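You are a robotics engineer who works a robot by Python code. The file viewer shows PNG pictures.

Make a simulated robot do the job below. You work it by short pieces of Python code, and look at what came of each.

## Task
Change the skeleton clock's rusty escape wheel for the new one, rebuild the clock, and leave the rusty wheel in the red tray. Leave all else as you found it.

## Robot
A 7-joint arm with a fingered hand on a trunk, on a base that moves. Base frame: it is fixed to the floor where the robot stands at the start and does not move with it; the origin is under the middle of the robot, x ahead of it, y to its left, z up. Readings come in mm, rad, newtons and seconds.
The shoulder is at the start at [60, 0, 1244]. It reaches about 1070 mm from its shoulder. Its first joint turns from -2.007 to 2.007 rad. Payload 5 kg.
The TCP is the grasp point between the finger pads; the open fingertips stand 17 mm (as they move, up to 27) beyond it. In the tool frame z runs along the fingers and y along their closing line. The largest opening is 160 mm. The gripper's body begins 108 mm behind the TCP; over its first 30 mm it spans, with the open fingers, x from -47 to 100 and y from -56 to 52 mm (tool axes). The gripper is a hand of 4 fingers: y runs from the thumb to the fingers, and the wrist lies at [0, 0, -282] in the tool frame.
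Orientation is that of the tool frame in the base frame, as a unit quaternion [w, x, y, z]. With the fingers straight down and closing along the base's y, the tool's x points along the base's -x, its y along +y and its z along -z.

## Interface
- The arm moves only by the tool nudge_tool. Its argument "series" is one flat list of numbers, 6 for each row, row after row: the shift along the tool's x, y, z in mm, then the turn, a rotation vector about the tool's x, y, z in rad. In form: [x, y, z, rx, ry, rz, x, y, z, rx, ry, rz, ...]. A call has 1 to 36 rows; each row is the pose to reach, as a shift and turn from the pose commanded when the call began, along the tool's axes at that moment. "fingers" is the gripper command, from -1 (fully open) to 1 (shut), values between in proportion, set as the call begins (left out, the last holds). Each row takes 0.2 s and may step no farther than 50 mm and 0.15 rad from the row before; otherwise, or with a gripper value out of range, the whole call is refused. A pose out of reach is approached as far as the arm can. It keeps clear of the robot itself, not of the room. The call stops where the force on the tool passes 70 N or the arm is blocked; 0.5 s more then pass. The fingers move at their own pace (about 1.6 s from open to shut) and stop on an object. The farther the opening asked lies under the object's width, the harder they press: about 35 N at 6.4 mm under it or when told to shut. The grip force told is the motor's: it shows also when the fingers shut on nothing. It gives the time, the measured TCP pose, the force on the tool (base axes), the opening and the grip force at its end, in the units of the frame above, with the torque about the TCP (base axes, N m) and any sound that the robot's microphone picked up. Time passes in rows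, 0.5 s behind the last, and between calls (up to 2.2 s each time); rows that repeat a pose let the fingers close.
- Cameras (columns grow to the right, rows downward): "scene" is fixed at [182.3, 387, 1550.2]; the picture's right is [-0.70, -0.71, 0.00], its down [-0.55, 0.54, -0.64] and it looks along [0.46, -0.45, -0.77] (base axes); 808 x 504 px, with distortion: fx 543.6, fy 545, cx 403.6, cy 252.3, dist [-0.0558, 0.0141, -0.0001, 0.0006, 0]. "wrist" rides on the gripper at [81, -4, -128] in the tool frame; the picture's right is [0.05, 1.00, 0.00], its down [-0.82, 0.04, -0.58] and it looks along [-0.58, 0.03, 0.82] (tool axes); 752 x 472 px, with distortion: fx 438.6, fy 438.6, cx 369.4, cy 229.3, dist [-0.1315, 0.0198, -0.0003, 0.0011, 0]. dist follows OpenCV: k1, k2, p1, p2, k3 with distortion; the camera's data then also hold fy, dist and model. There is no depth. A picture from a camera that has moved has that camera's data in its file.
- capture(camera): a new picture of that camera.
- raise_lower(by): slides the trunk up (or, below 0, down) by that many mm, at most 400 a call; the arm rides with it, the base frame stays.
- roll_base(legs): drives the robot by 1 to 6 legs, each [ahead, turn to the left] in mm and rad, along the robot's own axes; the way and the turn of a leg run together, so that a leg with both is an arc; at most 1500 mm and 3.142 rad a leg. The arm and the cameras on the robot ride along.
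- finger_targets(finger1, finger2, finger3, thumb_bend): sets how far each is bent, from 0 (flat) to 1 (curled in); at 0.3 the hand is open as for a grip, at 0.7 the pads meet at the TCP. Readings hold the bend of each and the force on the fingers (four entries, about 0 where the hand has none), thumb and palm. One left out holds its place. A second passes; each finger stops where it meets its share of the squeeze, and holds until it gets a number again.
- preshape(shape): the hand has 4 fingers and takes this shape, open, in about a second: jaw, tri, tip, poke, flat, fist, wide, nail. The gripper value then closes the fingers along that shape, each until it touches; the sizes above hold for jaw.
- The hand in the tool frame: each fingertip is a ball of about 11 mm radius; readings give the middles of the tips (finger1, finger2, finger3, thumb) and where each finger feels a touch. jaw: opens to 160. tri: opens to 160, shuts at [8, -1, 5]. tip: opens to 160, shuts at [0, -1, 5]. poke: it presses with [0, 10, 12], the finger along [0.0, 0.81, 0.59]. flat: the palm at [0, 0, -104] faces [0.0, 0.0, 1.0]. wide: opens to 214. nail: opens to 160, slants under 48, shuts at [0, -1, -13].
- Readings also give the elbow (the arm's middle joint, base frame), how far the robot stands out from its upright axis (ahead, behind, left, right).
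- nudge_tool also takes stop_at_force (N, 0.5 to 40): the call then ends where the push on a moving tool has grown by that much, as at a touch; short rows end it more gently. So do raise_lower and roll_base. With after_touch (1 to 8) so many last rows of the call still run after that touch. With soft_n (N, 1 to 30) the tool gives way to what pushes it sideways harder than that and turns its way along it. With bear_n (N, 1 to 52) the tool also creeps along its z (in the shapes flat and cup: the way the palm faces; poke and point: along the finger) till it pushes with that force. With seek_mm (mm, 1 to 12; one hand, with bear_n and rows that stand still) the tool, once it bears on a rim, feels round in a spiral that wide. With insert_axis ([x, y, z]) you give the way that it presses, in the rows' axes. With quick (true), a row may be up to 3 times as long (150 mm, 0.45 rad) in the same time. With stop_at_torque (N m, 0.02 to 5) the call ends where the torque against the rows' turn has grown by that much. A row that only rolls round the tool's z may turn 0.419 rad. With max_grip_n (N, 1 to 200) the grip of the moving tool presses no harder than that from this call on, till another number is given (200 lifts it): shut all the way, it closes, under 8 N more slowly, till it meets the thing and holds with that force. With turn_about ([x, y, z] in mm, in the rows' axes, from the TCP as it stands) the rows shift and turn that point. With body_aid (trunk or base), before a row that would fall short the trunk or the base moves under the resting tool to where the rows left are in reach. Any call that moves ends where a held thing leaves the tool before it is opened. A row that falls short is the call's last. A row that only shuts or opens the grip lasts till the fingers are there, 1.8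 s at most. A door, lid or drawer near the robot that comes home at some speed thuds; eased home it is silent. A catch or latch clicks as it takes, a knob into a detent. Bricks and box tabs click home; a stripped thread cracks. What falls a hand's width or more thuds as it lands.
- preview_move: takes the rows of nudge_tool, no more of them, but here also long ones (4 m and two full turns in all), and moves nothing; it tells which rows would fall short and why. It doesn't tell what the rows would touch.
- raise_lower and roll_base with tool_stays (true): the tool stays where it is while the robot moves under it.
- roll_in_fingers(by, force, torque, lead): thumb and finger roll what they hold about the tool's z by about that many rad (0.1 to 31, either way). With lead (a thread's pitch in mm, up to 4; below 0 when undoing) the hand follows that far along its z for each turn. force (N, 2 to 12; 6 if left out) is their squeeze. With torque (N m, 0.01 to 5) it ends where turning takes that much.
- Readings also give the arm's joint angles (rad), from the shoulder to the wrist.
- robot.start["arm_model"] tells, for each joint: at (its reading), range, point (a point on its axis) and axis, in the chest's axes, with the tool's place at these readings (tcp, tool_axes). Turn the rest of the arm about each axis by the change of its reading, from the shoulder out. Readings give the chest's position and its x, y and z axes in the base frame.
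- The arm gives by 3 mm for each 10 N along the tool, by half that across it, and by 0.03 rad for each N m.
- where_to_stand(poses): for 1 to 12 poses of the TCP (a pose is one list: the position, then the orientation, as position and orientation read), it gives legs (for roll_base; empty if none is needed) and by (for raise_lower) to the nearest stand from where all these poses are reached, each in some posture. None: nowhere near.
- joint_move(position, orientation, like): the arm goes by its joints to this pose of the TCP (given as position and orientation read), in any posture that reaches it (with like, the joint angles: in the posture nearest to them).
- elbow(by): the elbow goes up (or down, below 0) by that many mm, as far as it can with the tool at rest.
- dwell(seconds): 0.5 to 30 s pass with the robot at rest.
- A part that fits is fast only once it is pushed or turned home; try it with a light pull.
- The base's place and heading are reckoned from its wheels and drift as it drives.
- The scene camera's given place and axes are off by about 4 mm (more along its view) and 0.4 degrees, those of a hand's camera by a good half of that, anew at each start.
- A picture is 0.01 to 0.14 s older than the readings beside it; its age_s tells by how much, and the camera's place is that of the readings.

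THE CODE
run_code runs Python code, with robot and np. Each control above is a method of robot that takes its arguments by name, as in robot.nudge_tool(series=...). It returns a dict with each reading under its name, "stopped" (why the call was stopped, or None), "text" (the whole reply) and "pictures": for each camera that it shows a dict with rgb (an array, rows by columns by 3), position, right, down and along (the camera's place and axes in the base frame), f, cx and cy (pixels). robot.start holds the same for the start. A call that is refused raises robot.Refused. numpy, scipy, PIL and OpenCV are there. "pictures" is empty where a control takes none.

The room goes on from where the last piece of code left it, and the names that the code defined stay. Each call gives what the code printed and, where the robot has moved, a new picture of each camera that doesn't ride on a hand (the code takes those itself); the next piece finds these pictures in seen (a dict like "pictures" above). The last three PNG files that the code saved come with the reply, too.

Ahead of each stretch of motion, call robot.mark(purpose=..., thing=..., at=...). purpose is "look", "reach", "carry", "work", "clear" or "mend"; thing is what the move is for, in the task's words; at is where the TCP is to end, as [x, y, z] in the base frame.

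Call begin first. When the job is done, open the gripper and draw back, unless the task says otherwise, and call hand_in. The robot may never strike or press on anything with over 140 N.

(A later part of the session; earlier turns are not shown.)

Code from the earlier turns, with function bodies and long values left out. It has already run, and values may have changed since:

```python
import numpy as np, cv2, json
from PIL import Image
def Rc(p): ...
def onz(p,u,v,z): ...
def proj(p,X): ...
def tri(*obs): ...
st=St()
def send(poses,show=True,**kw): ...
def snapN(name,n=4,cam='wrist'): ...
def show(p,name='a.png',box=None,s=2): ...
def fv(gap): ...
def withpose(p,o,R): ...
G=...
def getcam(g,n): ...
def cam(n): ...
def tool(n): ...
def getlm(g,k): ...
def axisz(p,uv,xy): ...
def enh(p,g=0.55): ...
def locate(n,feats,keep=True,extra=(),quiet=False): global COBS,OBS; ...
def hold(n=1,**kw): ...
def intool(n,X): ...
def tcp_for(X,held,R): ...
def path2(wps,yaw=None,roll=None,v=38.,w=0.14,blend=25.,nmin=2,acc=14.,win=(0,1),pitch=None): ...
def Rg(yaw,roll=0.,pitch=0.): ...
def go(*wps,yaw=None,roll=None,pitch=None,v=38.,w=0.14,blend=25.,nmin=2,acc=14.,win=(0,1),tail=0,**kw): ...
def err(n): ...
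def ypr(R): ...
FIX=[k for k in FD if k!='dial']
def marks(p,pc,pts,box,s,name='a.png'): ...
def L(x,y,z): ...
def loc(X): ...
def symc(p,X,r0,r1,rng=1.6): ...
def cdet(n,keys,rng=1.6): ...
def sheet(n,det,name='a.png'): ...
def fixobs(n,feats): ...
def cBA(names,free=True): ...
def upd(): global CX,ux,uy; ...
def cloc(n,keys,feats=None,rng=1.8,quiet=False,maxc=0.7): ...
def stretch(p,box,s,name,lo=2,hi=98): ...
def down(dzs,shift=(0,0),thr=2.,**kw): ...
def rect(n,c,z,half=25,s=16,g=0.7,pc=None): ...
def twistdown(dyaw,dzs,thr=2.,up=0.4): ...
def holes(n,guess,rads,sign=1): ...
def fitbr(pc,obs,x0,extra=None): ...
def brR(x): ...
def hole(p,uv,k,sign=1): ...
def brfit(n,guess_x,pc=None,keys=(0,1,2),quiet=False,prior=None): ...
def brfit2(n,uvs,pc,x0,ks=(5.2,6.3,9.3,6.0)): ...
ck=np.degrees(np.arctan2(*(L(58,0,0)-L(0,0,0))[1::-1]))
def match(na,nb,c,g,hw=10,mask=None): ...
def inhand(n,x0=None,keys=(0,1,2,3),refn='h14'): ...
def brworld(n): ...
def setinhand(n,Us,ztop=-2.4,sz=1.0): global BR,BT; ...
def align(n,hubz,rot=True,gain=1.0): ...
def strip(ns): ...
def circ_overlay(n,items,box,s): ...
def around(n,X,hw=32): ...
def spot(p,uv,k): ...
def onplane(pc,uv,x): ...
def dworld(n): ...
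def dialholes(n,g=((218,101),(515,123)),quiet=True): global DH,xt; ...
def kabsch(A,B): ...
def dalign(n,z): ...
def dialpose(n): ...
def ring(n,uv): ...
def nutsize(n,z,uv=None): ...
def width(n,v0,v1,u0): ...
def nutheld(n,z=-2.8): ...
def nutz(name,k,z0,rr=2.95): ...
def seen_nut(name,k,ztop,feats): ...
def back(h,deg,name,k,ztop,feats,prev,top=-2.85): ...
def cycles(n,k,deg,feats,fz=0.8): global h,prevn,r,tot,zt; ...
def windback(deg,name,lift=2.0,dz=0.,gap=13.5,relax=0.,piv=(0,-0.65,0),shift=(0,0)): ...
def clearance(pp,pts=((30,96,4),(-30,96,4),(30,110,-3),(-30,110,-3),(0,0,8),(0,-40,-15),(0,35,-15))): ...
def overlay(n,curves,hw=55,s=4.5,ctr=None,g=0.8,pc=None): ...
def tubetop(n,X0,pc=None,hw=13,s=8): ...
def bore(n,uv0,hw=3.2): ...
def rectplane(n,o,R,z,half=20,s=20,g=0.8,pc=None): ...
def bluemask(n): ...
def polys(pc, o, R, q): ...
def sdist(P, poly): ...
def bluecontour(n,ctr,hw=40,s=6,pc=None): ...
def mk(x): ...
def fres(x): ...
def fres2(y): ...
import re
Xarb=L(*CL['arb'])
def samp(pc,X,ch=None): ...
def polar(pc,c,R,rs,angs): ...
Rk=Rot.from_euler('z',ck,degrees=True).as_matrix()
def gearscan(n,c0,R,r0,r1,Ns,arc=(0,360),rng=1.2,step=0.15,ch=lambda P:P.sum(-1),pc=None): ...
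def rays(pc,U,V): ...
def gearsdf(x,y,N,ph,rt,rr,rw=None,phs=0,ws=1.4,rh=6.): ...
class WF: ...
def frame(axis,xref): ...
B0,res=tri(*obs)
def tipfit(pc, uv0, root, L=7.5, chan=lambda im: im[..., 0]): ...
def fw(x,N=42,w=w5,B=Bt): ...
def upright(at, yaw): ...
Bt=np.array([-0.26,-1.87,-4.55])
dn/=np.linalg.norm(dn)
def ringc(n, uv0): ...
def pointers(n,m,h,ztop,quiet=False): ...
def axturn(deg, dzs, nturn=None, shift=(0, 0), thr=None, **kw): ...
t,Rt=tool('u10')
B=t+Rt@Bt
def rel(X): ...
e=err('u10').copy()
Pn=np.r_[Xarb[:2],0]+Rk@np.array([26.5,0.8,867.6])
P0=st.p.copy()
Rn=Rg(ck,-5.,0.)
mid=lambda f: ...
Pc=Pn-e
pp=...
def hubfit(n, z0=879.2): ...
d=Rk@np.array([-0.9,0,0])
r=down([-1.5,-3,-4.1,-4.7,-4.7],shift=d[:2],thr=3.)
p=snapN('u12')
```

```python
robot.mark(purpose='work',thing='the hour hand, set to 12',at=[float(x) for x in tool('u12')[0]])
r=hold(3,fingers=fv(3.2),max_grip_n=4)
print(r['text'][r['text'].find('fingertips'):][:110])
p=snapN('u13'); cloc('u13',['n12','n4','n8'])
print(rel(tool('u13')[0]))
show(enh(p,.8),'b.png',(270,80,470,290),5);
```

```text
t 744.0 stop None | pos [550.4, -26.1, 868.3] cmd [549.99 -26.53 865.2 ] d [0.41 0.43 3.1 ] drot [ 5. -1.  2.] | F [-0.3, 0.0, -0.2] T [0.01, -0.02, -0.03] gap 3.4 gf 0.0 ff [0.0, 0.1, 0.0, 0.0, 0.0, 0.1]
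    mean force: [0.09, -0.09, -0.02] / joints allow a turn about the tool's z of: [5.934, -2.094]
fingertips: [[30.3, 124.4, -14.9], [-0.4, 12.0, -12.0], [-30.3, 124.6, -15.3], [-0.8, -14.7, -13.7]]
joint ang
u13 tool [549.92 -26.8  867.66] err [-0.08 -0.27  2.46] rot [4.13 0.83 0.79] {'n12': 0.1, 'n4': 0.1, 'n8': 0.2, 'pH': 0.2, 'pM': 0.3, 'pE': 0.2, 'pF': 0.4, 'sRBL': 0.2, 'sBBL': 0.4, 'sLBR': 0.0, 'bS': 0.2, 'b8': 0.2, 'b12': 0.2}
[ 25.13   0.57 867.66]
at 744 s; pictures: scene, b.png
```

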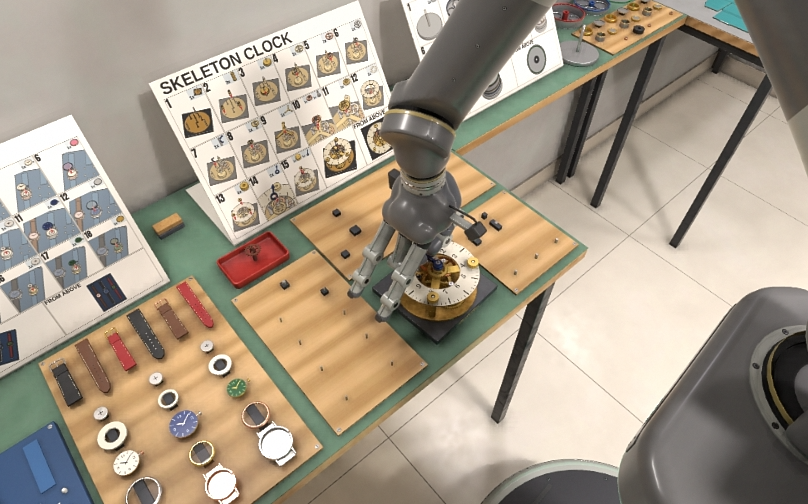

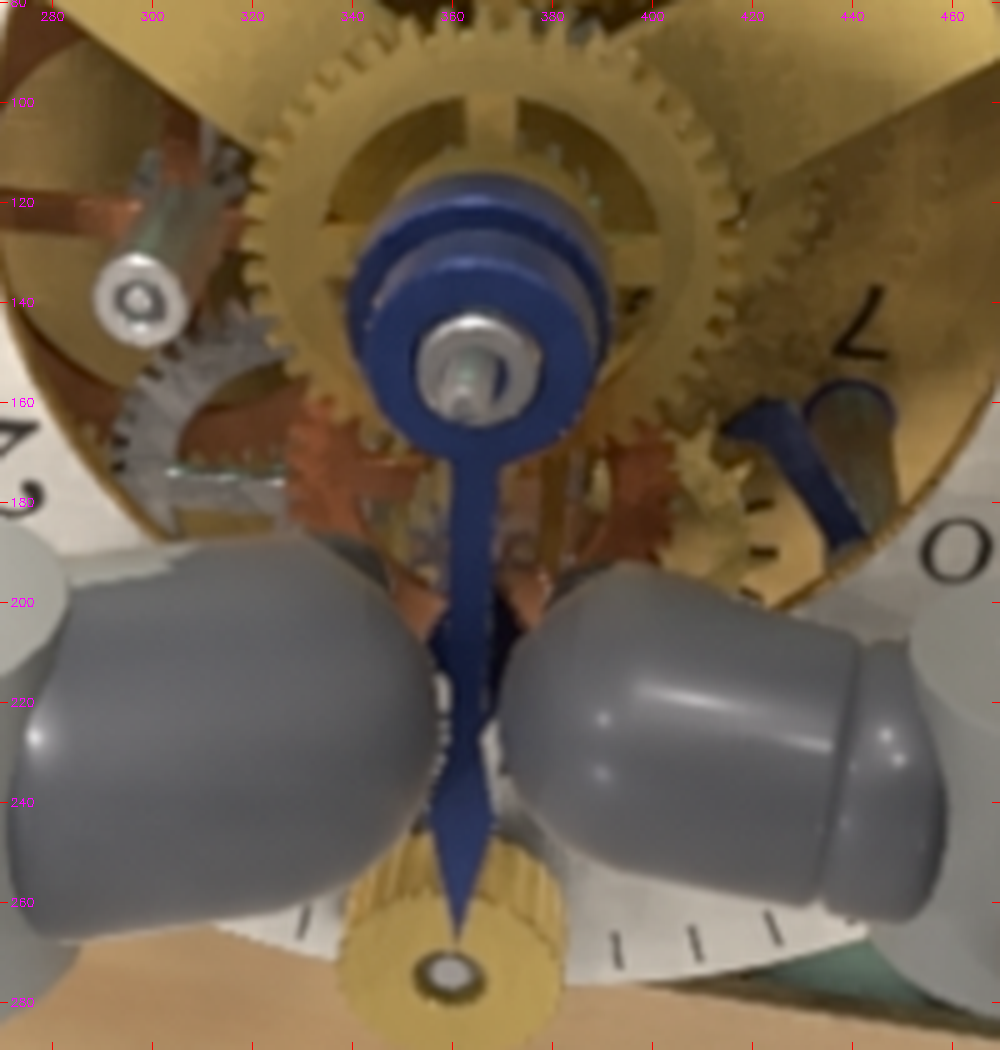

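```python
print(pointers('u13',(361,268),None,879.4))
Xc0=np.array([683.7,-64.7,820.3]); ims=[]; good=[]
for n in st.pics:
    if 'T'+n in G and st.pics[n]['rgb'].shape[1]==752:
        try:
            pc=cam(n); v=Rc(pc).T@(Xc0-np.array(pc['position']))
            if v[2]<50: continue
            u=proj(pc,Xc0)
            if 25<u[0]<727 and 25<u[1]<447 and abs(v[0]/v[2])<0.9 and st.pics[n]['read']['t']>24:
                c_=st.pics[n]['rgb'][int(u[1]),int(u[0])].astype(float)
                if c_[0]>1.5*c_[2]: good.append((round(float(np.linalg.norm(v))),n))
        except Exception as ex: pass
good.sort(); print(good)
for d_,n in good[:12]:
    pc=cam(n); u=proj(pc,Xc0-[0,0,4]).astype(int); I=marks(enh(st.pics[n],.8),pc,[Xc0,Xc0-[0,0,8.3]],(u[0]-24,u[1]-24,u[0]+24,u[1]+24),7,None); cv2.putText(I,n,(5,320),0,.7,(0,255,0),2); ims.append(I)
Image.fromarray(np.vstack([np.hstack(ims[i:i+4]) for i in (0,4,8)])).save('a.png')
ims=[show(enh(st.pics[n],.8),None,(310,140,420,260),3.3) for n in ['c4','c5','c6','c7','k1','k2','k3','k4']]
Image.fromarray(np.vstack([np.hstack(ims[:4]),np.hstack(ims[4:])])).save('b.png')
```

```text
tip [572.5 -25.9 876.2] len 47.8 angle from 12 1.21
[np.float64(1.2091641183673165), nan]
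[(142, 'g8'), (142, 'h6'), (143, 'g7'), (143, 'h12'), (143, 'h13'), (143, 'h3'), (149, 'h11'), (155, 'g6'), (158, 'h14'), (160, 'k3'), (173, 'h10'), (225, 'g3'), (226, 'g2'), (238, 'g4'), (238, 'i1'), (254, 't1'), (256, 'g5'), (260, 'g1'), (268, 'e3'), (270, 'f10'), (272, 'f8'), (272, 'f9'), (275, 'f7'), (279, 'e5'), (282, 'e2'), (285, 'u12'), (285, 'u13'), (287, 'f6'), (287, 'u11'), (292, 'i8'), (293, 'f5'), (295, 'e6'), (296, 'd4'), (296, 'i7'), (297, 'd3'), (298, 'd2'), (302, 'f11'), (302, 'f4'), (304, 'i6'), (304, 'i6b'), (307, 'd5'), (307, 'i5'), (307, 'u10'), (308, 'u9'), (309, 'h21'), (310, 'u8'), (315, 'e1'), (318, 'n4y'), (320, 'n4s'), (320, 'n4t'), (320, 'u7'), (323, 'n4r'), (326, 'i10'), (328, 'n4m'), (328, 'n4n'), (329, 'u6'), (338, 'd1'), (343, 'l9'), (366, 'l10')]
at 744 s; pictures: a.png, b.png
```

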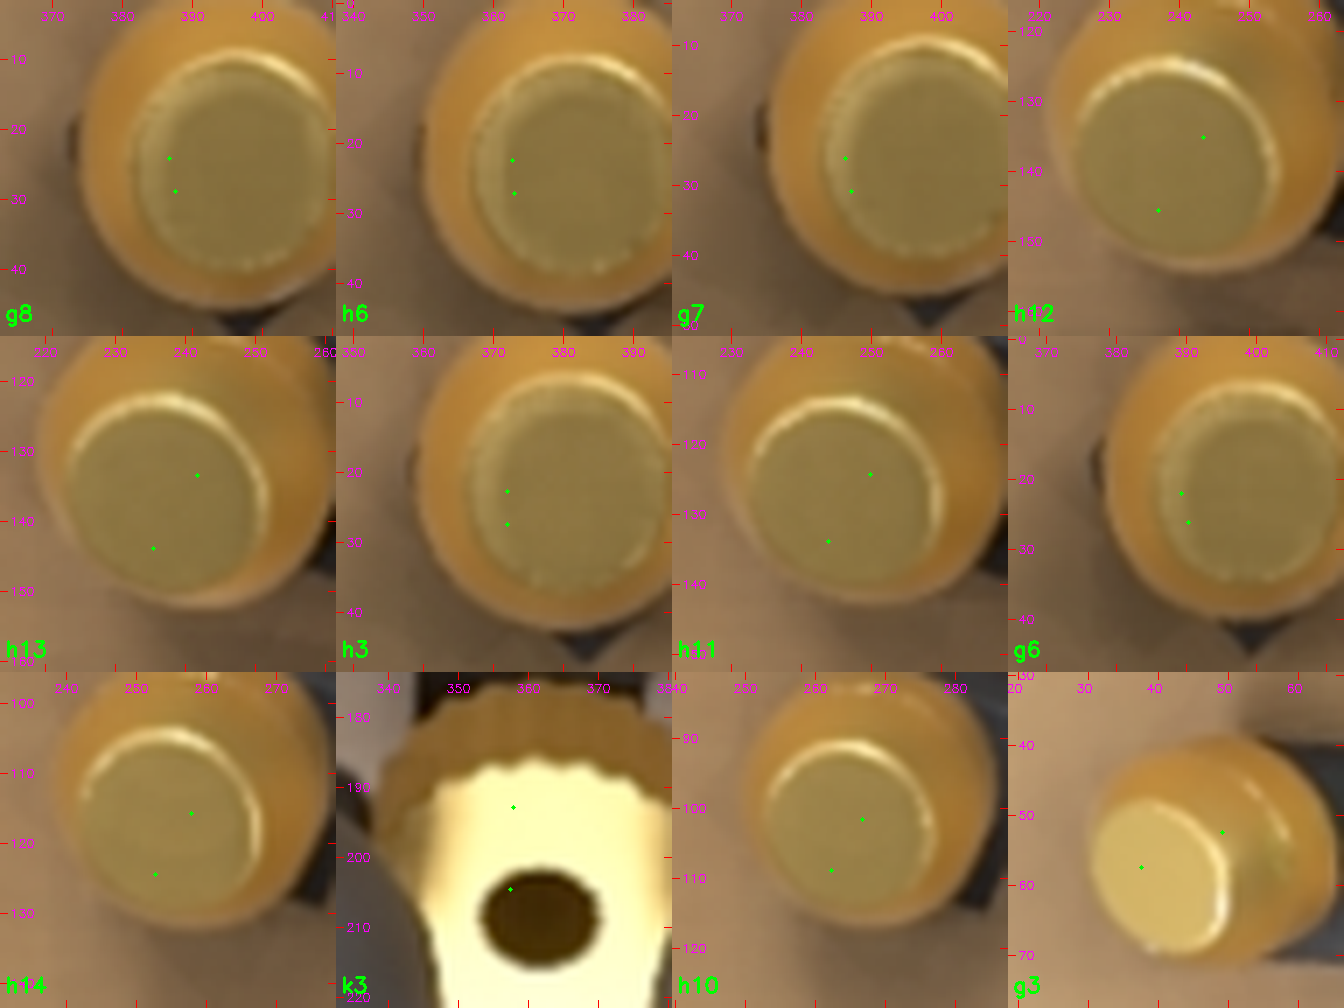

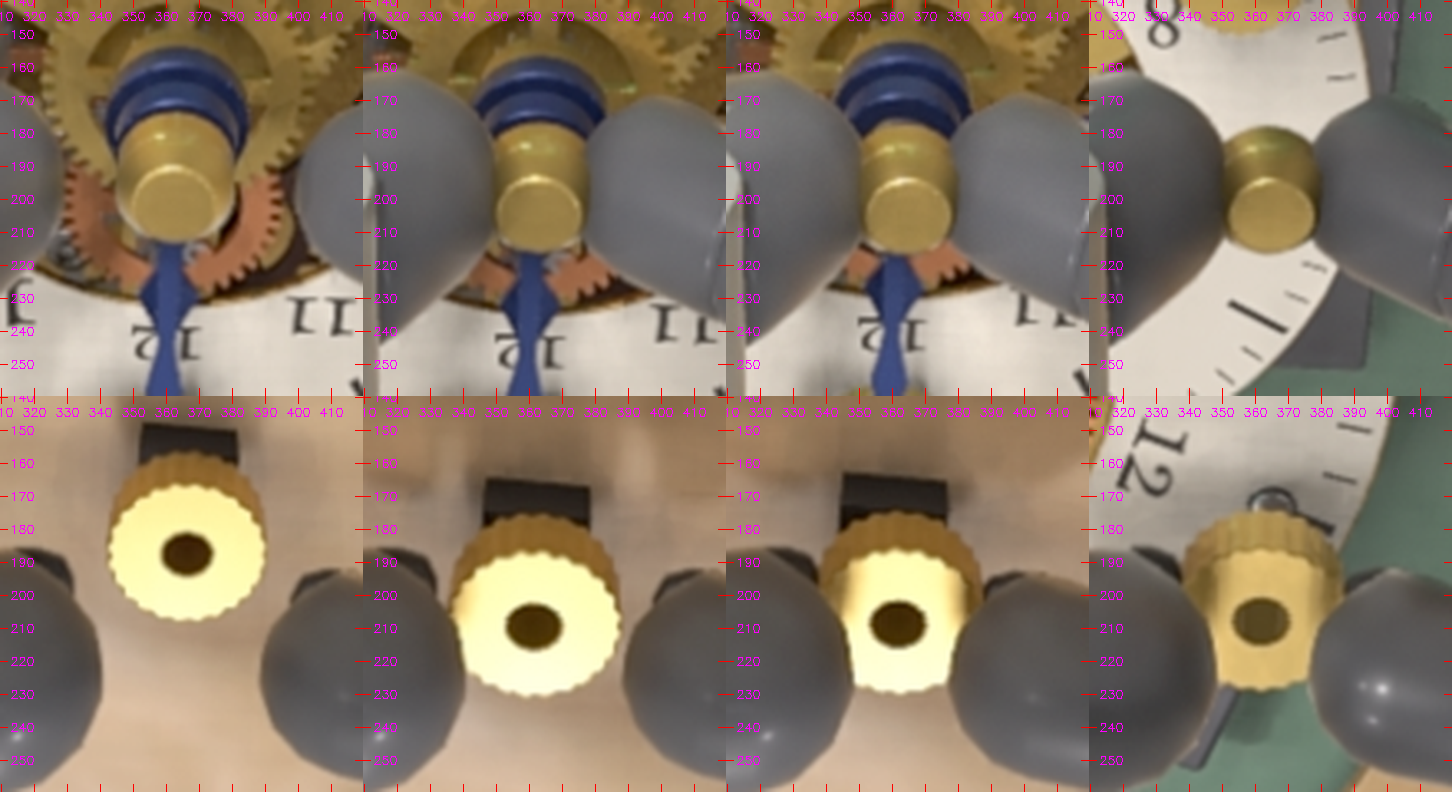

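```python
Xcap,res=tri((cam('g8'),396.3,24.8),(cam('h6'),372.3,26.3),(cam('h12'),239.7,138.3),(cam('g3'),39.8,58.7),(cam('h10'),264.5,103.5)); print(Xcap,res)
for n in ['c2','c3','c4','c5','c6']:
    if 'T'+n in G: print(n,tool(n)[0],err(n),ypr(tool(n)[1]))
ims=[]
for n in ['c2','c3','c4','c5']:
    pc=cam(n); u=proj(pc,np.r_[B0[:2],884]).astype(int); ims.append(marks(enh(st.pics[n],.9),pc,[np.r_[B0[:2],888.5]],(u[0]-28,u[1]-36,u[0]+28,u[1]+30),6.2,None))
for n in ['u11','u12','u13','u6']:
    pc=cam(n); u=proj(pc,Xcap).astype(int); ims.append(marks(enh(st.pics[n],.9),pc,[Xcap],(u[0]-28,u[1]-36,u[0]+28,u[1]+30),6.2,None))
Image.fromarray(np.vstack([np.hstack(ims[:4]),np.hstack(ims[4:])])).save('a.png')
for i in (4,5,6,7):
    t=st.log[i][2]['text']; print(re.search(r'fingertips.*',t).group(0),(re.search(r'touch.*',t) or [''])[0])
```

```text
[681.01 -63.93 821.86] [0.12, 1.03, 0.73, 0.85, 0.28]
c3 [529.49 -31.46 909.42] [-0.36 -0.1   0.42] [-5.25 -0.26 -0.08]
c4 [530.17 -31.93 888.61] [ 0.17 -0.03 -0.19] [-5.24 -0.25 -0.07]
c5 [529.39 -32.02 887.67] [-0.61 -0.12 -1.13] [-5.24 -0.23 -0.09]
c6 [529.26 -31.45 891.78] [-0.74  0.45 -0.02] [-5.19 -0.25 -0.13]
Traceback (most recent call last):
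  File "code314", line 6, in <module>
    pc=cam(n); u=proj(pc,np.r_[B0[:2],884]).astype(int); ims.append(marks(enh(st.pics[n],.9),pc,[np.r_[B0[:2],888.5]],(u[0]-28,u[1]-36,u[0]+28,u[1]+30),6.2,None))
  File "code13", line 59, in cam
    def cam(n): return withpose(st.pics[n],*getcam(G,n))
                                            ~~~~~~^^^^^
  File "code13", line 30, in getcam
    t0,R0_=PRI[n]; t=t0+g['T'+n][:3]; R=rv2R(g['T'+n][3:]/1000)@R0_
           ~~~^^^
KeyError: 'c2'
at 744 s; pictures: none, as the robot has not moved
```

```python
ims=[]
for n in ['c3','c4','c5','c6']:
    pc=cam(n); u=proj(pc,np.r_[B0[:2],884]).astype(int); ims.append(marks(enh(st.pics[n],.9),pc,[np.r_[B0[:2],888.5]],(u[0]-28,u[1]-36,u[0]+28,u[1]+30),6.2,None))
for n in ['u11','u13','u6','t1']:
    pc=cam(n); u=proj(pc,Xcap).astype(int); ims.append(marks(enh(st.pics[n],.9),pc,[Xcap],(u[0]-28,u[1]-36,u[0]+28,u[1]+30),6.2,None))
Image.fromarray(np.vstack([np.hstack(ims[:4]),np.hstack(ims[4:])])).save('a.png')
for i in (4,5,6,7):
    t=st.log[i][2]['text']; print(re.search(r'fingertips.*',t).group(0),(re.search(r'touch.*',t) or [''])[0])
```

```text
fingertips: [[30.0, 125.7, -15.8], [-0.4, 23.5, 5.6], [-29.7, 124.8, -15.1], [0.9, -24.5, 3.4]] 
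fingertips: [[29.8, 111.4, -4.4], [0.3, 12.8, 4.6], [-30.0, 114.0, -6.1], [-0.3, -16.2, 3.2]] touch: [-, [-0.2, 5.8, 5.3], -, [0.8, -6.6, 0.9]]
fingertips: [[30.4, 105.7, 0.7], [0.5, 13.2, 5.5], [-30.0, 101.4, 1.5], [-0.3, -16.2, 3.2]] touch: [-, [0.2, 6.2, 4.5], -, [-0.1, -7.7, 2.6]]
fingertips: [[30.4, 105.7, 0.7], [0.5, 13.2, 5.5], [-29.8, 95.6, 4.2], [-0.3, -16.2, 3.2]] touch: [-, [0.0, 5.9, 4.6], -, [-0.3, -6.8, 2.2]]
at 744 s; pictures: a.png
```

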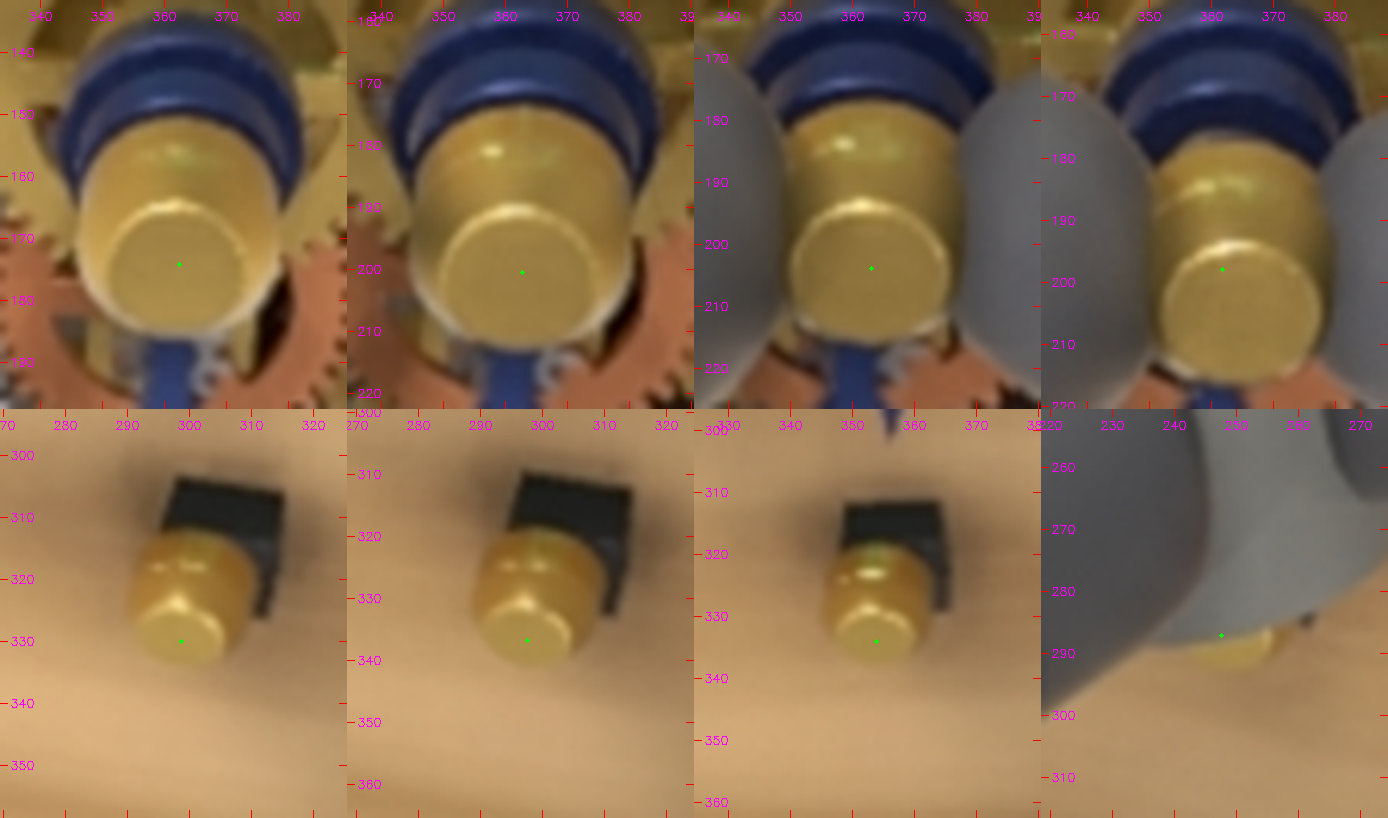

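```python
for k in ['b4','b8','bC','b12']:
    try: print(k,getlm(G,k))
    except Exception as ex: print(k,'none')
print([k for k in G if not k.startswith('T')])
ims=[]
for n in ['h6','h12','h10','g3','g1','u11','i1','h21']:
    I=rect(n,Xcap[:2],812.,half=14,s=12,g=0.6); cv2.circle(I,(168,168),78,(0,255,0),1); cv2.putText(I,n,(5,20),0,.7,(0,255,0),2)
    for k in range(-12,13,2): I[168+k*12,:6]=(255,0,0); I[:6,168+k*12]=(255,0,0)
    ims.append(I)
Image.fromarray(np.vstack([np.hstack(ims[:4]),np.hstack(ims[4:])])).save('a.png')
```

```text
b4 [680.93 -62.32 811.82]
b8 [686.64  32.59 812.09]
bC [716.93 -16.99 811.88]
b12 [774.96 -20.72 812.02]
['he', 's0', 'dial', 'nut', 'zs', 'LsRFR', 'LsRFL', 'LsRBR', 'LsRBL', 'LsBFR', 'LsBBL', 'LsBBR', 'LsBFL', 'LsLBR', 'LsLFR', 'LsLFL', 'LpR1', 'LpR2', 'LpR3', 'LpH', 'LpM', 'Ln12', 'Ln4', 'Ln8', 'LpD', 'LpE', 'LpF', 'LpG', 'LpC', 'Lb4', 'Lb8', 'Lb12', 'LbC', 'LbdL', 'LbdF', 'LbdR', 'LbS']
at 744 s; pictures: a.png
```

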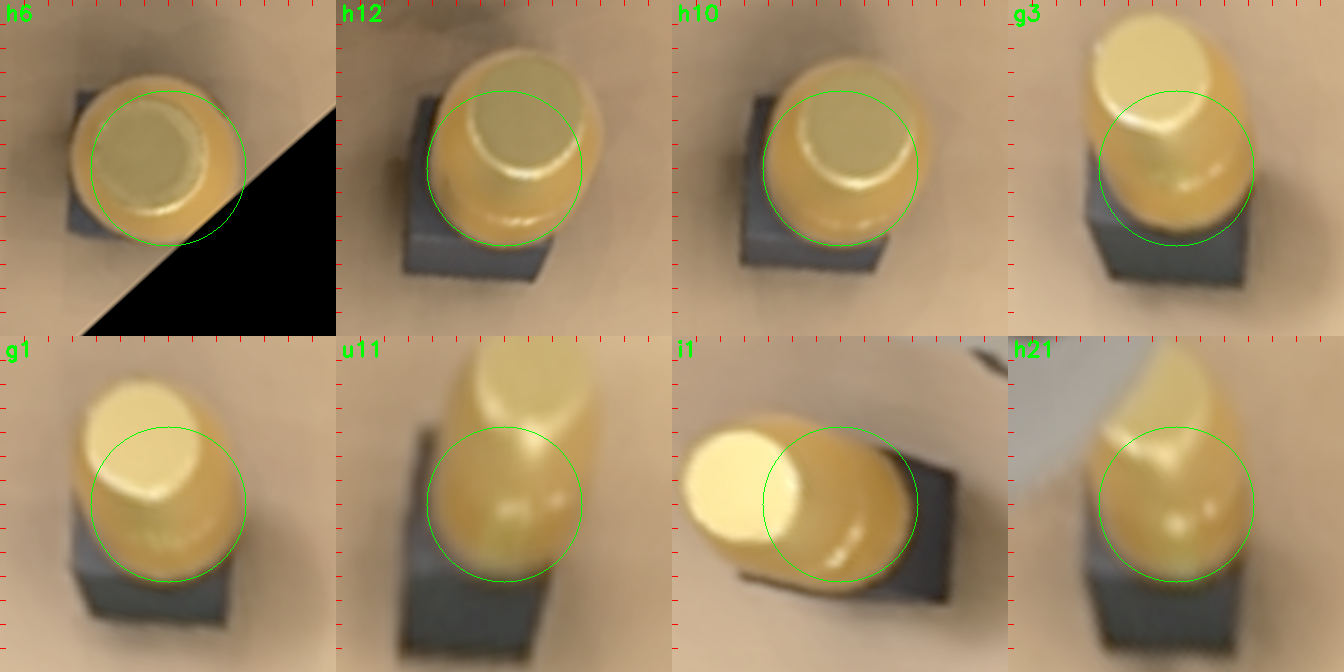

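```python
sc=withpose(st.pics['sc_a'],*getcam(G,'s0'))
for uv in ((233,243),(400,160),(300,210)): print(onz(sc,*uv,800.))
for k in ['sBFR','sBBL','sBBR','sBFL','bdL','bdF','bdR']: print(k,getlm(G,k))
Rc_=Rg(-90,4.,0); heldc=np.array([0,-0.6,-0.9]); Pcap=tcp_for(Xcap,heldc,Rc_); print(Pcap)
for q in [(0,24,5.5),(0,13,5.3),(0,-16,3.2),(30,126,-15),(30,96,4),(-30,96,4),(0,-60,-40)]: print(q,Pcap+Rc_@np.array(q,float))
```

```text
[854.37 157.53 800.  ]
[ 805.43 -217.76  800.  ]
[835.3   19.29 800.  ]
sBFR [ 624.59 -295.76  805.43]
sBBL [820.74  45.51 805.43]
sBBR [ 798.34 -307.68  805.43]
sBFL [647.12  56.6  805.43]
bdL [ 745.84 -172.59  812.31]
bdF [ 671.39 -209.55  812.  ]
bdR [ 740.5  -255.12  811.74]
[681.68 -63.93 821.01]
(0, 24, 5.5) [706.   -63.93 817.19]
(0, 13, 5.3) [695.01 -63.93 816.63]
(0, -16, 3.2) [665.94 -63.93 816.7 ]
(30, 126, -15) [806.32 -33.93 844.76]
(30, 96, 4) [777.72 -33.93 823.71]
(-30, 96, 4) [777.72 -93.93 823.71]
(0, -60, -40) [619.03 -63.93 856.72]
at 744 s; pictures: none, as the robot has not moved
```

```python
robot.mark(purpose='clear',thing='the hands',at=[575.,-33.,912.])
P0=st.p.copy()
pp=[(P0+[0,0,0.5],st.R),(P0+[0,0,5],st.R),(P0+[1,0,17],Rg(ck-1,-4,0)),(P0+[8,-2,32],Rg(ck-4,-2,0)),(P0+[19,-5,43],Rg(ck-8,0,0)),(np.array([575.,-33,912]),Rg(ck-11,0,0))]
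r=send(pp,fingers=fv(26)); st.yaw,st.roll,st.pitch=ck-11,0.,0.
p=snapN('v1'); cloc('v1',['n12','n4','n8','third','arb'])
show(enh(p,.8),'b.png',(260,0,480,220),5);
robot.mark(purpose='reach',thing='the cap of the hands',at=[float(x) for x in Pcap])
r=robot.preshape(shape='tip'); st.last=r; print(r['text'][:700])
```

```text
t 746.2 stop None | pos [574.6, -32.4, 914.8] cmd [575. -33. 912.] d [-0.4  0.6  2.8] drot [ 2. -0. -1.] | F [-0.1, -0.1, -0.7] T [-0.02, -0.02, 0.01] gap 24.2 gf 0.0 ff [0.0, 0.1, 0.0, 0.1, 0.1, 0.1]
    joints allow a turn about the tool's z of: [5.934, -1.92]
v1 tool [574.5  -32.99 914.69] err [-0.5   0.01  2.69] rot [0.67 0.77 4.16] {'n12': 0.2, 'third': 0.4, 'arb': 0.6, 'pH': 0.2, 'pM': 0.1, 'pE': 0.3, 'pF': 0.1, 'sRBL': 0.2, 'sBFR': 0.1, 'sBBL': 0.7, 'sBFL': 1.0, 'bS': 0.1, 'b12': 0.6}
t: 747.1
position: [574.3, -32.8, 914.5]
orientation: [0.001, 0.084, 0.996, 0.001]
force: [-0.7, 0.3, 0.4]
wrist_torque: [0.02, 0.01, 0.01]
finger_gap: 159.9
grasp_force: 0.0
shape: tip
bend: [0.02, 0.3, 0.01, 0.32]
finger forces: [0.1, 0.0, 0.0, 0.1, 0.0, 0.0]
fingertips: [[30.2, 124.6, -14.7], [-0.3, 88.5, 7.2], [-30.3, 124.6, -15.3], [0.0, -87.3, 5.2]]
joint angles: [0.401, 0.745, 0.412, 1.902, -0.679, 0.691, -1.248]
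elbow: [332.3, -99.4, 1502.5]
trunk travel left (down, up): [-852.0, 138.0]
robot x, y, heading: [-3.9, -0.0, -0.003]
stands out: [638.0, 302.0, 345.0, 345.0]
chest position: [-0.4, 0.7, 1242.3]
chest axes: [[1.0, 0.0, -0.0001], [0.0, 1.0, 0.0], [0.0001, 0.0, 1.0]]
at 747 s; pictures: scene, b.png
```

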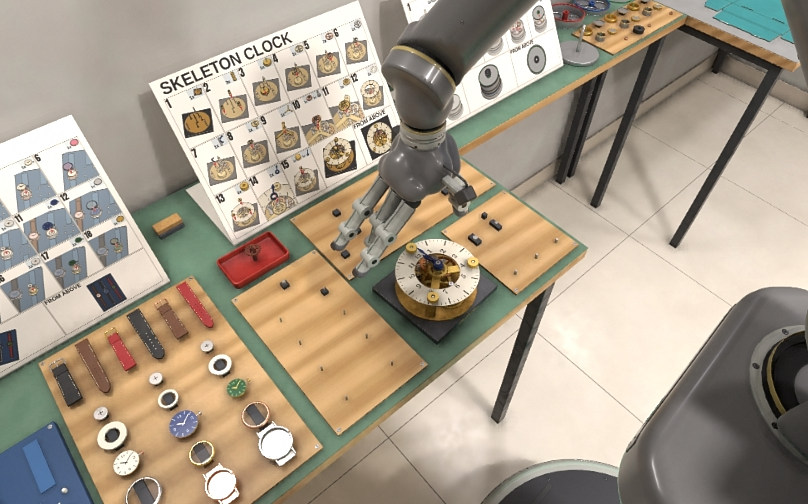

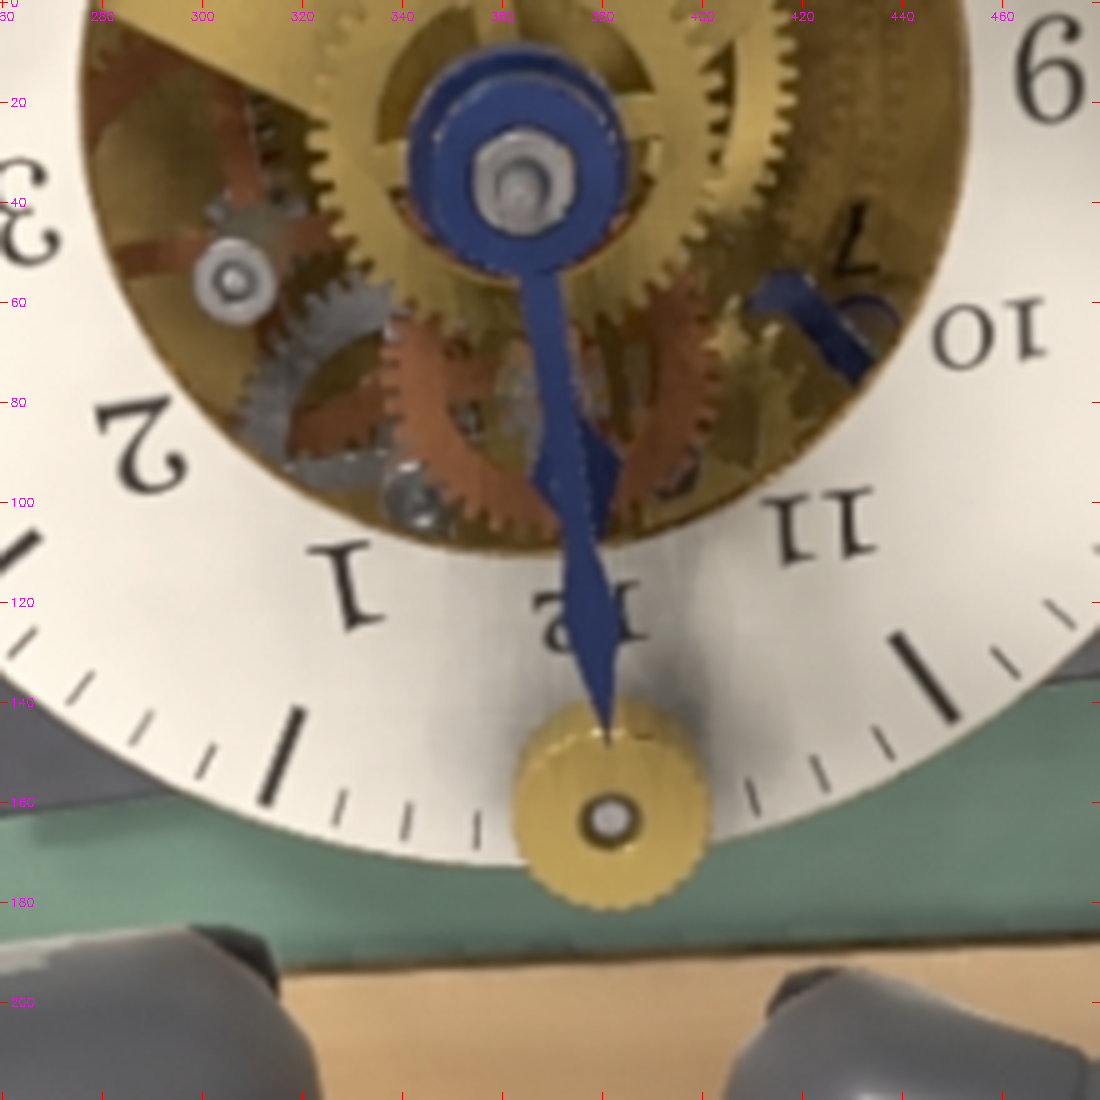

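```python
yC,rC=-80.,4.; Rc_=Rg(yC,rC,0); heldc=np.array([0,-0.6,-0.7]); Pcap=tcp_for(Xcap,heldc,Rc_)
wps=[np.array([660,-56,912.]),Pcap+[0,0,55],Pcap+[0,0,22]]
pp,_,_,_=path2(wps,yaw=yC,roll=rC,pitch=0,v=13.,acc=6.,win=(0,0.85),nmin=14)
print(len(pp),[np.round(q[0]).tolist() for q in pp])
r=go(*wps,yaw=yC,roll=rC,pitch=0,v=13.,acc=6.,win=(0,0.85),nmin=14,tail=1,fingers=fv(26),max_grip_n=12)
p=snapN('v2'); locate('v2',FIX,keep=False)
print(r['text'][r['text'].find('fingertips'):][:110])
show(enh(p,.8),'a.png',None,1.5)
u=proj(cam('v2'),Xcap).astype(int); marks(enh(p,.9),cam('v2'),[Xcap,Xcap-[0,0,9.8]],(u[0]-50,u[1]-50,u[0]+50,u[1]+50),8,'b.png');
```

```text
16 [[577.0, -33.0, 912.0], [582.0, -35.0, 912.0], [590.0, -37.0, 912.0], [602.0, -40.0, 912.0], [615.0, -44.0, 912.0], [627.0, -47.0, 912.0], [639.0, -50.0, 912.0], [652.0, -54.0, 910.0], [663.0, -57.0, 904.0], [671.0, -60.0, 894.0], [677.0, -62.0, 883.0], [680.0, -63.0, 871.0], [682.0, -64.0, 859.0], [682.0, -64.0, 850.0], [682.0, -64.0, 845.0], [682.0, -64.0, 843.0]]
t 750.7 stop None | pos [682.3, -62.1, 845.5] cmd [681.65 -63.82 843.2 ] d [0.65 1.72 2.3 ] drot [4. 1. 4.] | F [-0.2, 0.4, -0.8] T [-0.03, -0.03, 0.0] gap 27.1 gf 0.1 ff [0.0, 0.1, 0.0, 0.0, 0.0, 0.0]
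    joints allow a turn about the tool's z of: [4.538, -3.142]
v2 tool [682.47 -62.58 845.19] -cmd [0.82 1.23 1.99] rot [3.4  0.72 5.26] sd [0.15 0.11 0.24] | used {'sBBR': 1.3, 'bC': 0.2, 'b12': 0.1, 'bdL': 0.4, 'bdF': 0.2, 'bdR': 0.8} bad ['pH']
fingertips: [[30.2, 124.0, -13.5], [-0.4, 23.5, 5.6], [-30.3, 124.6, -15.3], [-0.5, -25.8, 4.4]]
joint angles:
at 751 s; pictures: scene, a.png, b.png
```

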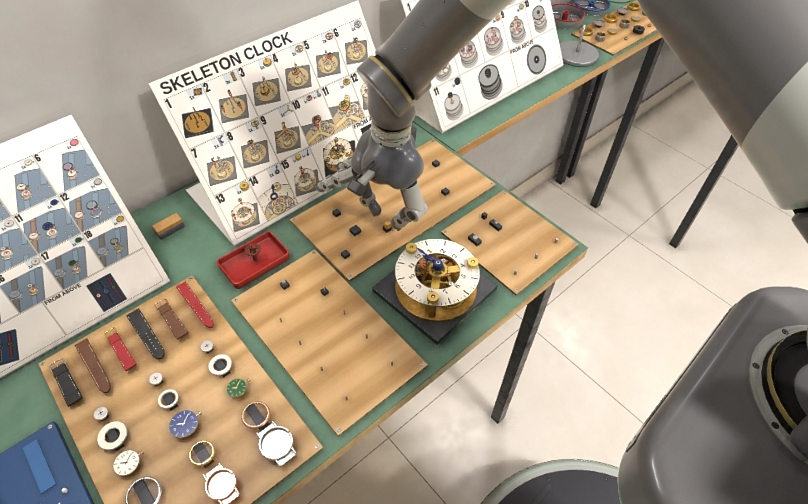

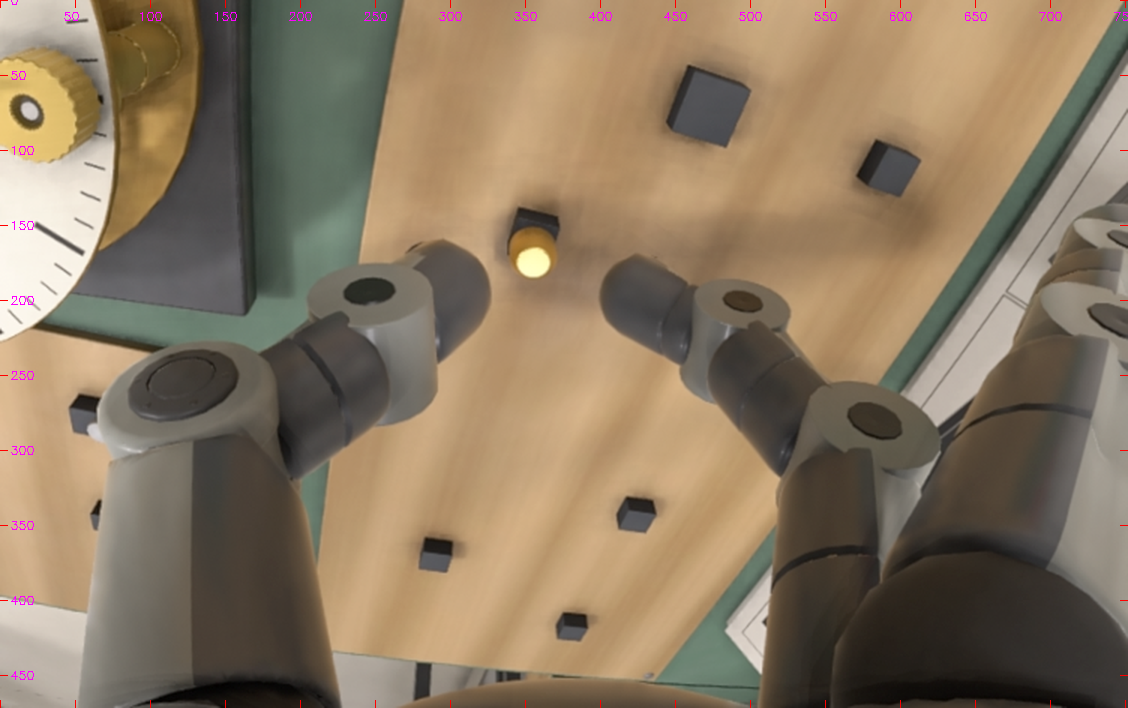

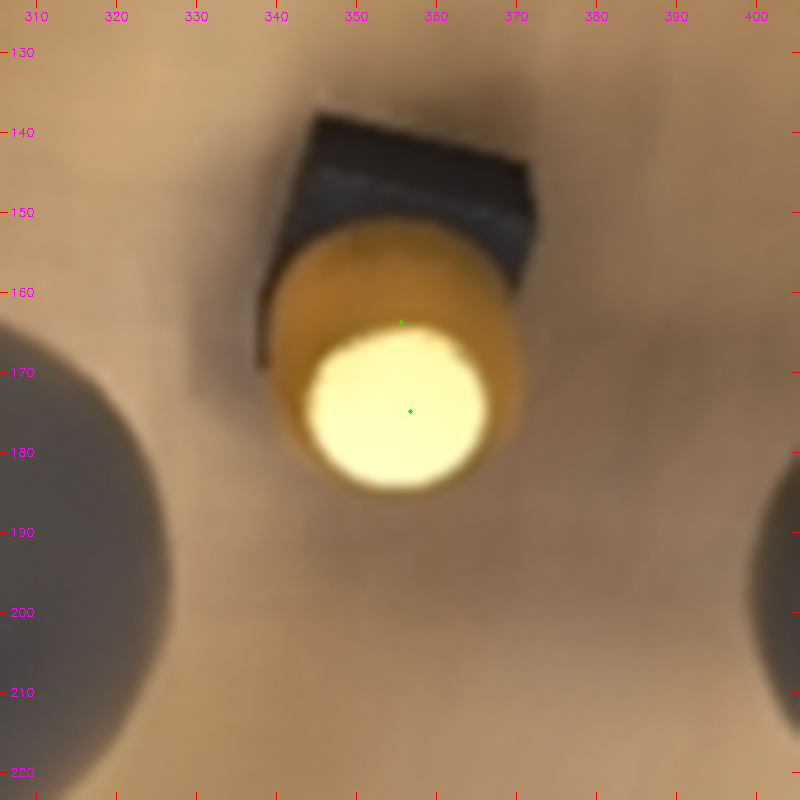

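```python
Xc=onz(cam('v2'),355.2,174.8,821.86); t,Rt=tool('v2'); print(Xc,intool('v2',Xc))
heldc=np.array([0,-0.6,-0.4]); d=tcp_for(Xc,heldc,Rt)-t; print(d,t+d)
f=np.array([.12,.35,.6,.8,.92,.98,1,1])
r=down(list(d[2]*f),shift=d[:2],thr=3.)
p=snapN('v3'); locate('v3',FIX,keep=False)
print(intool('v3',Xc))
u=proj(cam('v3'),Xc).astype(int); marks(enh(p,.9),cam('v3'),[Xc,Xc-[0,0,9.8]],(u[0]-70,u[1]-60,u[0]+70,u[1]+50),7,'b.png');
```

```text
[680.37 -63.97 821.86] [-1.07 -3.93 23.11]
[ -1.48  -1.27 -23.69] [680.99 -63.85 821.5 ]
t 752.5 stop stopped in row 6: the force on the tool changed by as much as was asked; the commanded pose now lies on the row's line, as far along as the tool got | pos [681.0, -65.0, 825.8] cmd [680.17 -65.09 819.51] d [0.83 0.09 6.29] drot [1. 3. 6.] | F [-0.3, 0.0, 3.0] T [-0.05, 0.1, 0.03] gap 24.6 gf 0.1 ff [0.0, 0.0, 0.0, 0.0, 2.6, 0.0]
    touch: [-, -, -, [-2.0, -29.6, 19.8]] / joints allow a turn about the tool's z of: [4.363, -3.142] / stopped in row 6: the force on the tool changed by as much as was asked; the commanded pose now lies on the row's line, as far along as the tool got
stopped between -21.79506435668177 -23.216481597334926 st.p [680.17 -65.09 820.7 ]
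v3 tool [680.85 -64.59 826.03] -cmd [0.69 0.5  5.33] rot [2.39 2.87 5.63] sd [0.12 0.08 0.16] | used {'pH': 0.4, 'bC': 0.1, 'b12': 0.2, 'bdL': 0.4, 'bdF': 0.1, 'bdR': 0.9} bad ['pM']
[ 0.68 -0.65  4.14]
at 752 s; pictures: scene, b.png
```

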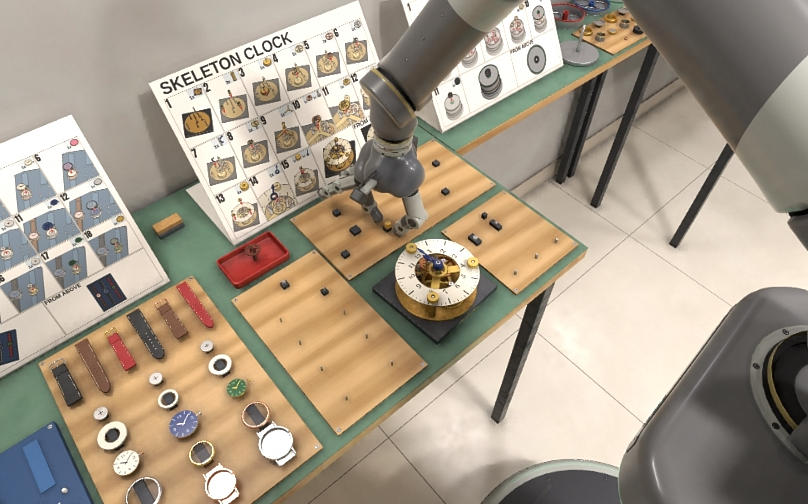

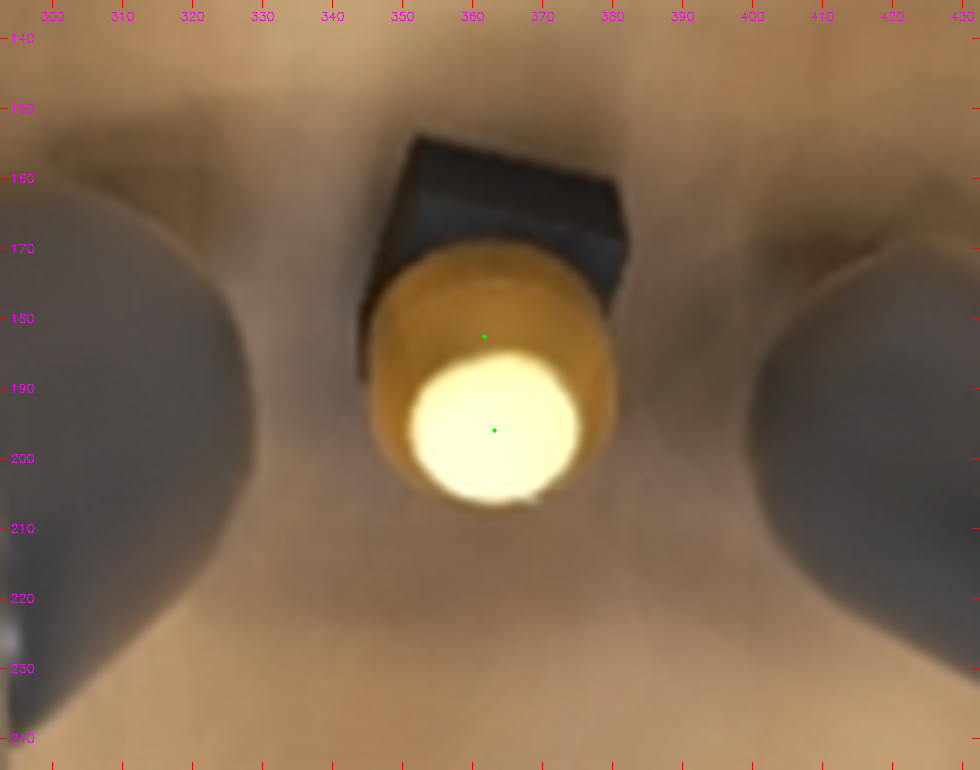

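```python
t,Rt=tool('v3'); dxy=(Rt@np.array([0.7,0,0]))[:2]
P0=st.p.copy()+[0,0,2.0]   # the stop left the command about 2 mm higher than my bookkeeping
st.p=P0
pp=[(P0+np.r_[dxy*.5,0.2],Rg(yC,2,0)),(P0+np.r_[dxy,0],Rg(yC,0,0)),(P0+np.r_[dxy,-0.8],Rg(yC,0,0)),(P0+np.r_[dxy,-1.4],Rg(yC,0,0))]
r=send(pp); st.roll=0.
p=snapN('v4'); locate('v4',FIX,keep=False)
print(intool('v4',Xc)); print(r['text'][r['text'].find('fingertips'):][:110])
u=proj(cam('v4'),Xc).astype(int); marks(enh(p,.9),cam('v4'),[Xc,Xc-[0,0,9.8]],(u[0]-70,u[1]-60,u[0]+70,u[1]+50),7,'b.png')
# profile of the cap from its outline in near views
ims=[]
for n in ['c4','g3','h10','v3']:
    pc=cam(n); X0=np.r_[B0[:2],889.1] if n=='c4' else (Xc if n=='v3' else Xcap); u=proj(pc,X0-[0,0,5]).astype(int)
    ims.append(stretch(st.pics[n],(u[0]-25,u[1]-25,u[0]+25,u[1]+25),7,None))
Image.fromarray(np.hstack(ims)).save('a.png')
```

```text
t 753.7 stop None | pos [680.7, -62.4, 823.9] cmd [680.04 -64.4  821.3 ] d [0.66 2.   2.6 ] drot [3. 0. 4.] | F [-0.2, -0.2, 0.7] T [0.05, 0.01, -0.01] gap 25.2 gf 0.0 ff [0.0, 0.0, 0.1, 0.0, 0.0, 0.0]
    joints allow a turn about the tool's z of: [4.363, -2.967]
v4 tool [680.66 -63.5  824.38] -cmd [0.62 0.9  3.08] rot [2.7  0.39 4.35] sd [0.12 0.08 0.16] | used {'pH': 0.3, 'bC': 0.1, 'b12': 0.3, 'bdL': 0.5, 'bdF': 0.1} bad []
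[-0.41 -0.37  2.52]
fingertips: [[29.7, 124.9, -15.2], [-0.4, 23.5, 5.6], [-30.3, 124.6, -15.3], [-0.5, -25.8, 4.4]]
joint angles:
at 754 s; pictures: scene, b.png, a.png
```

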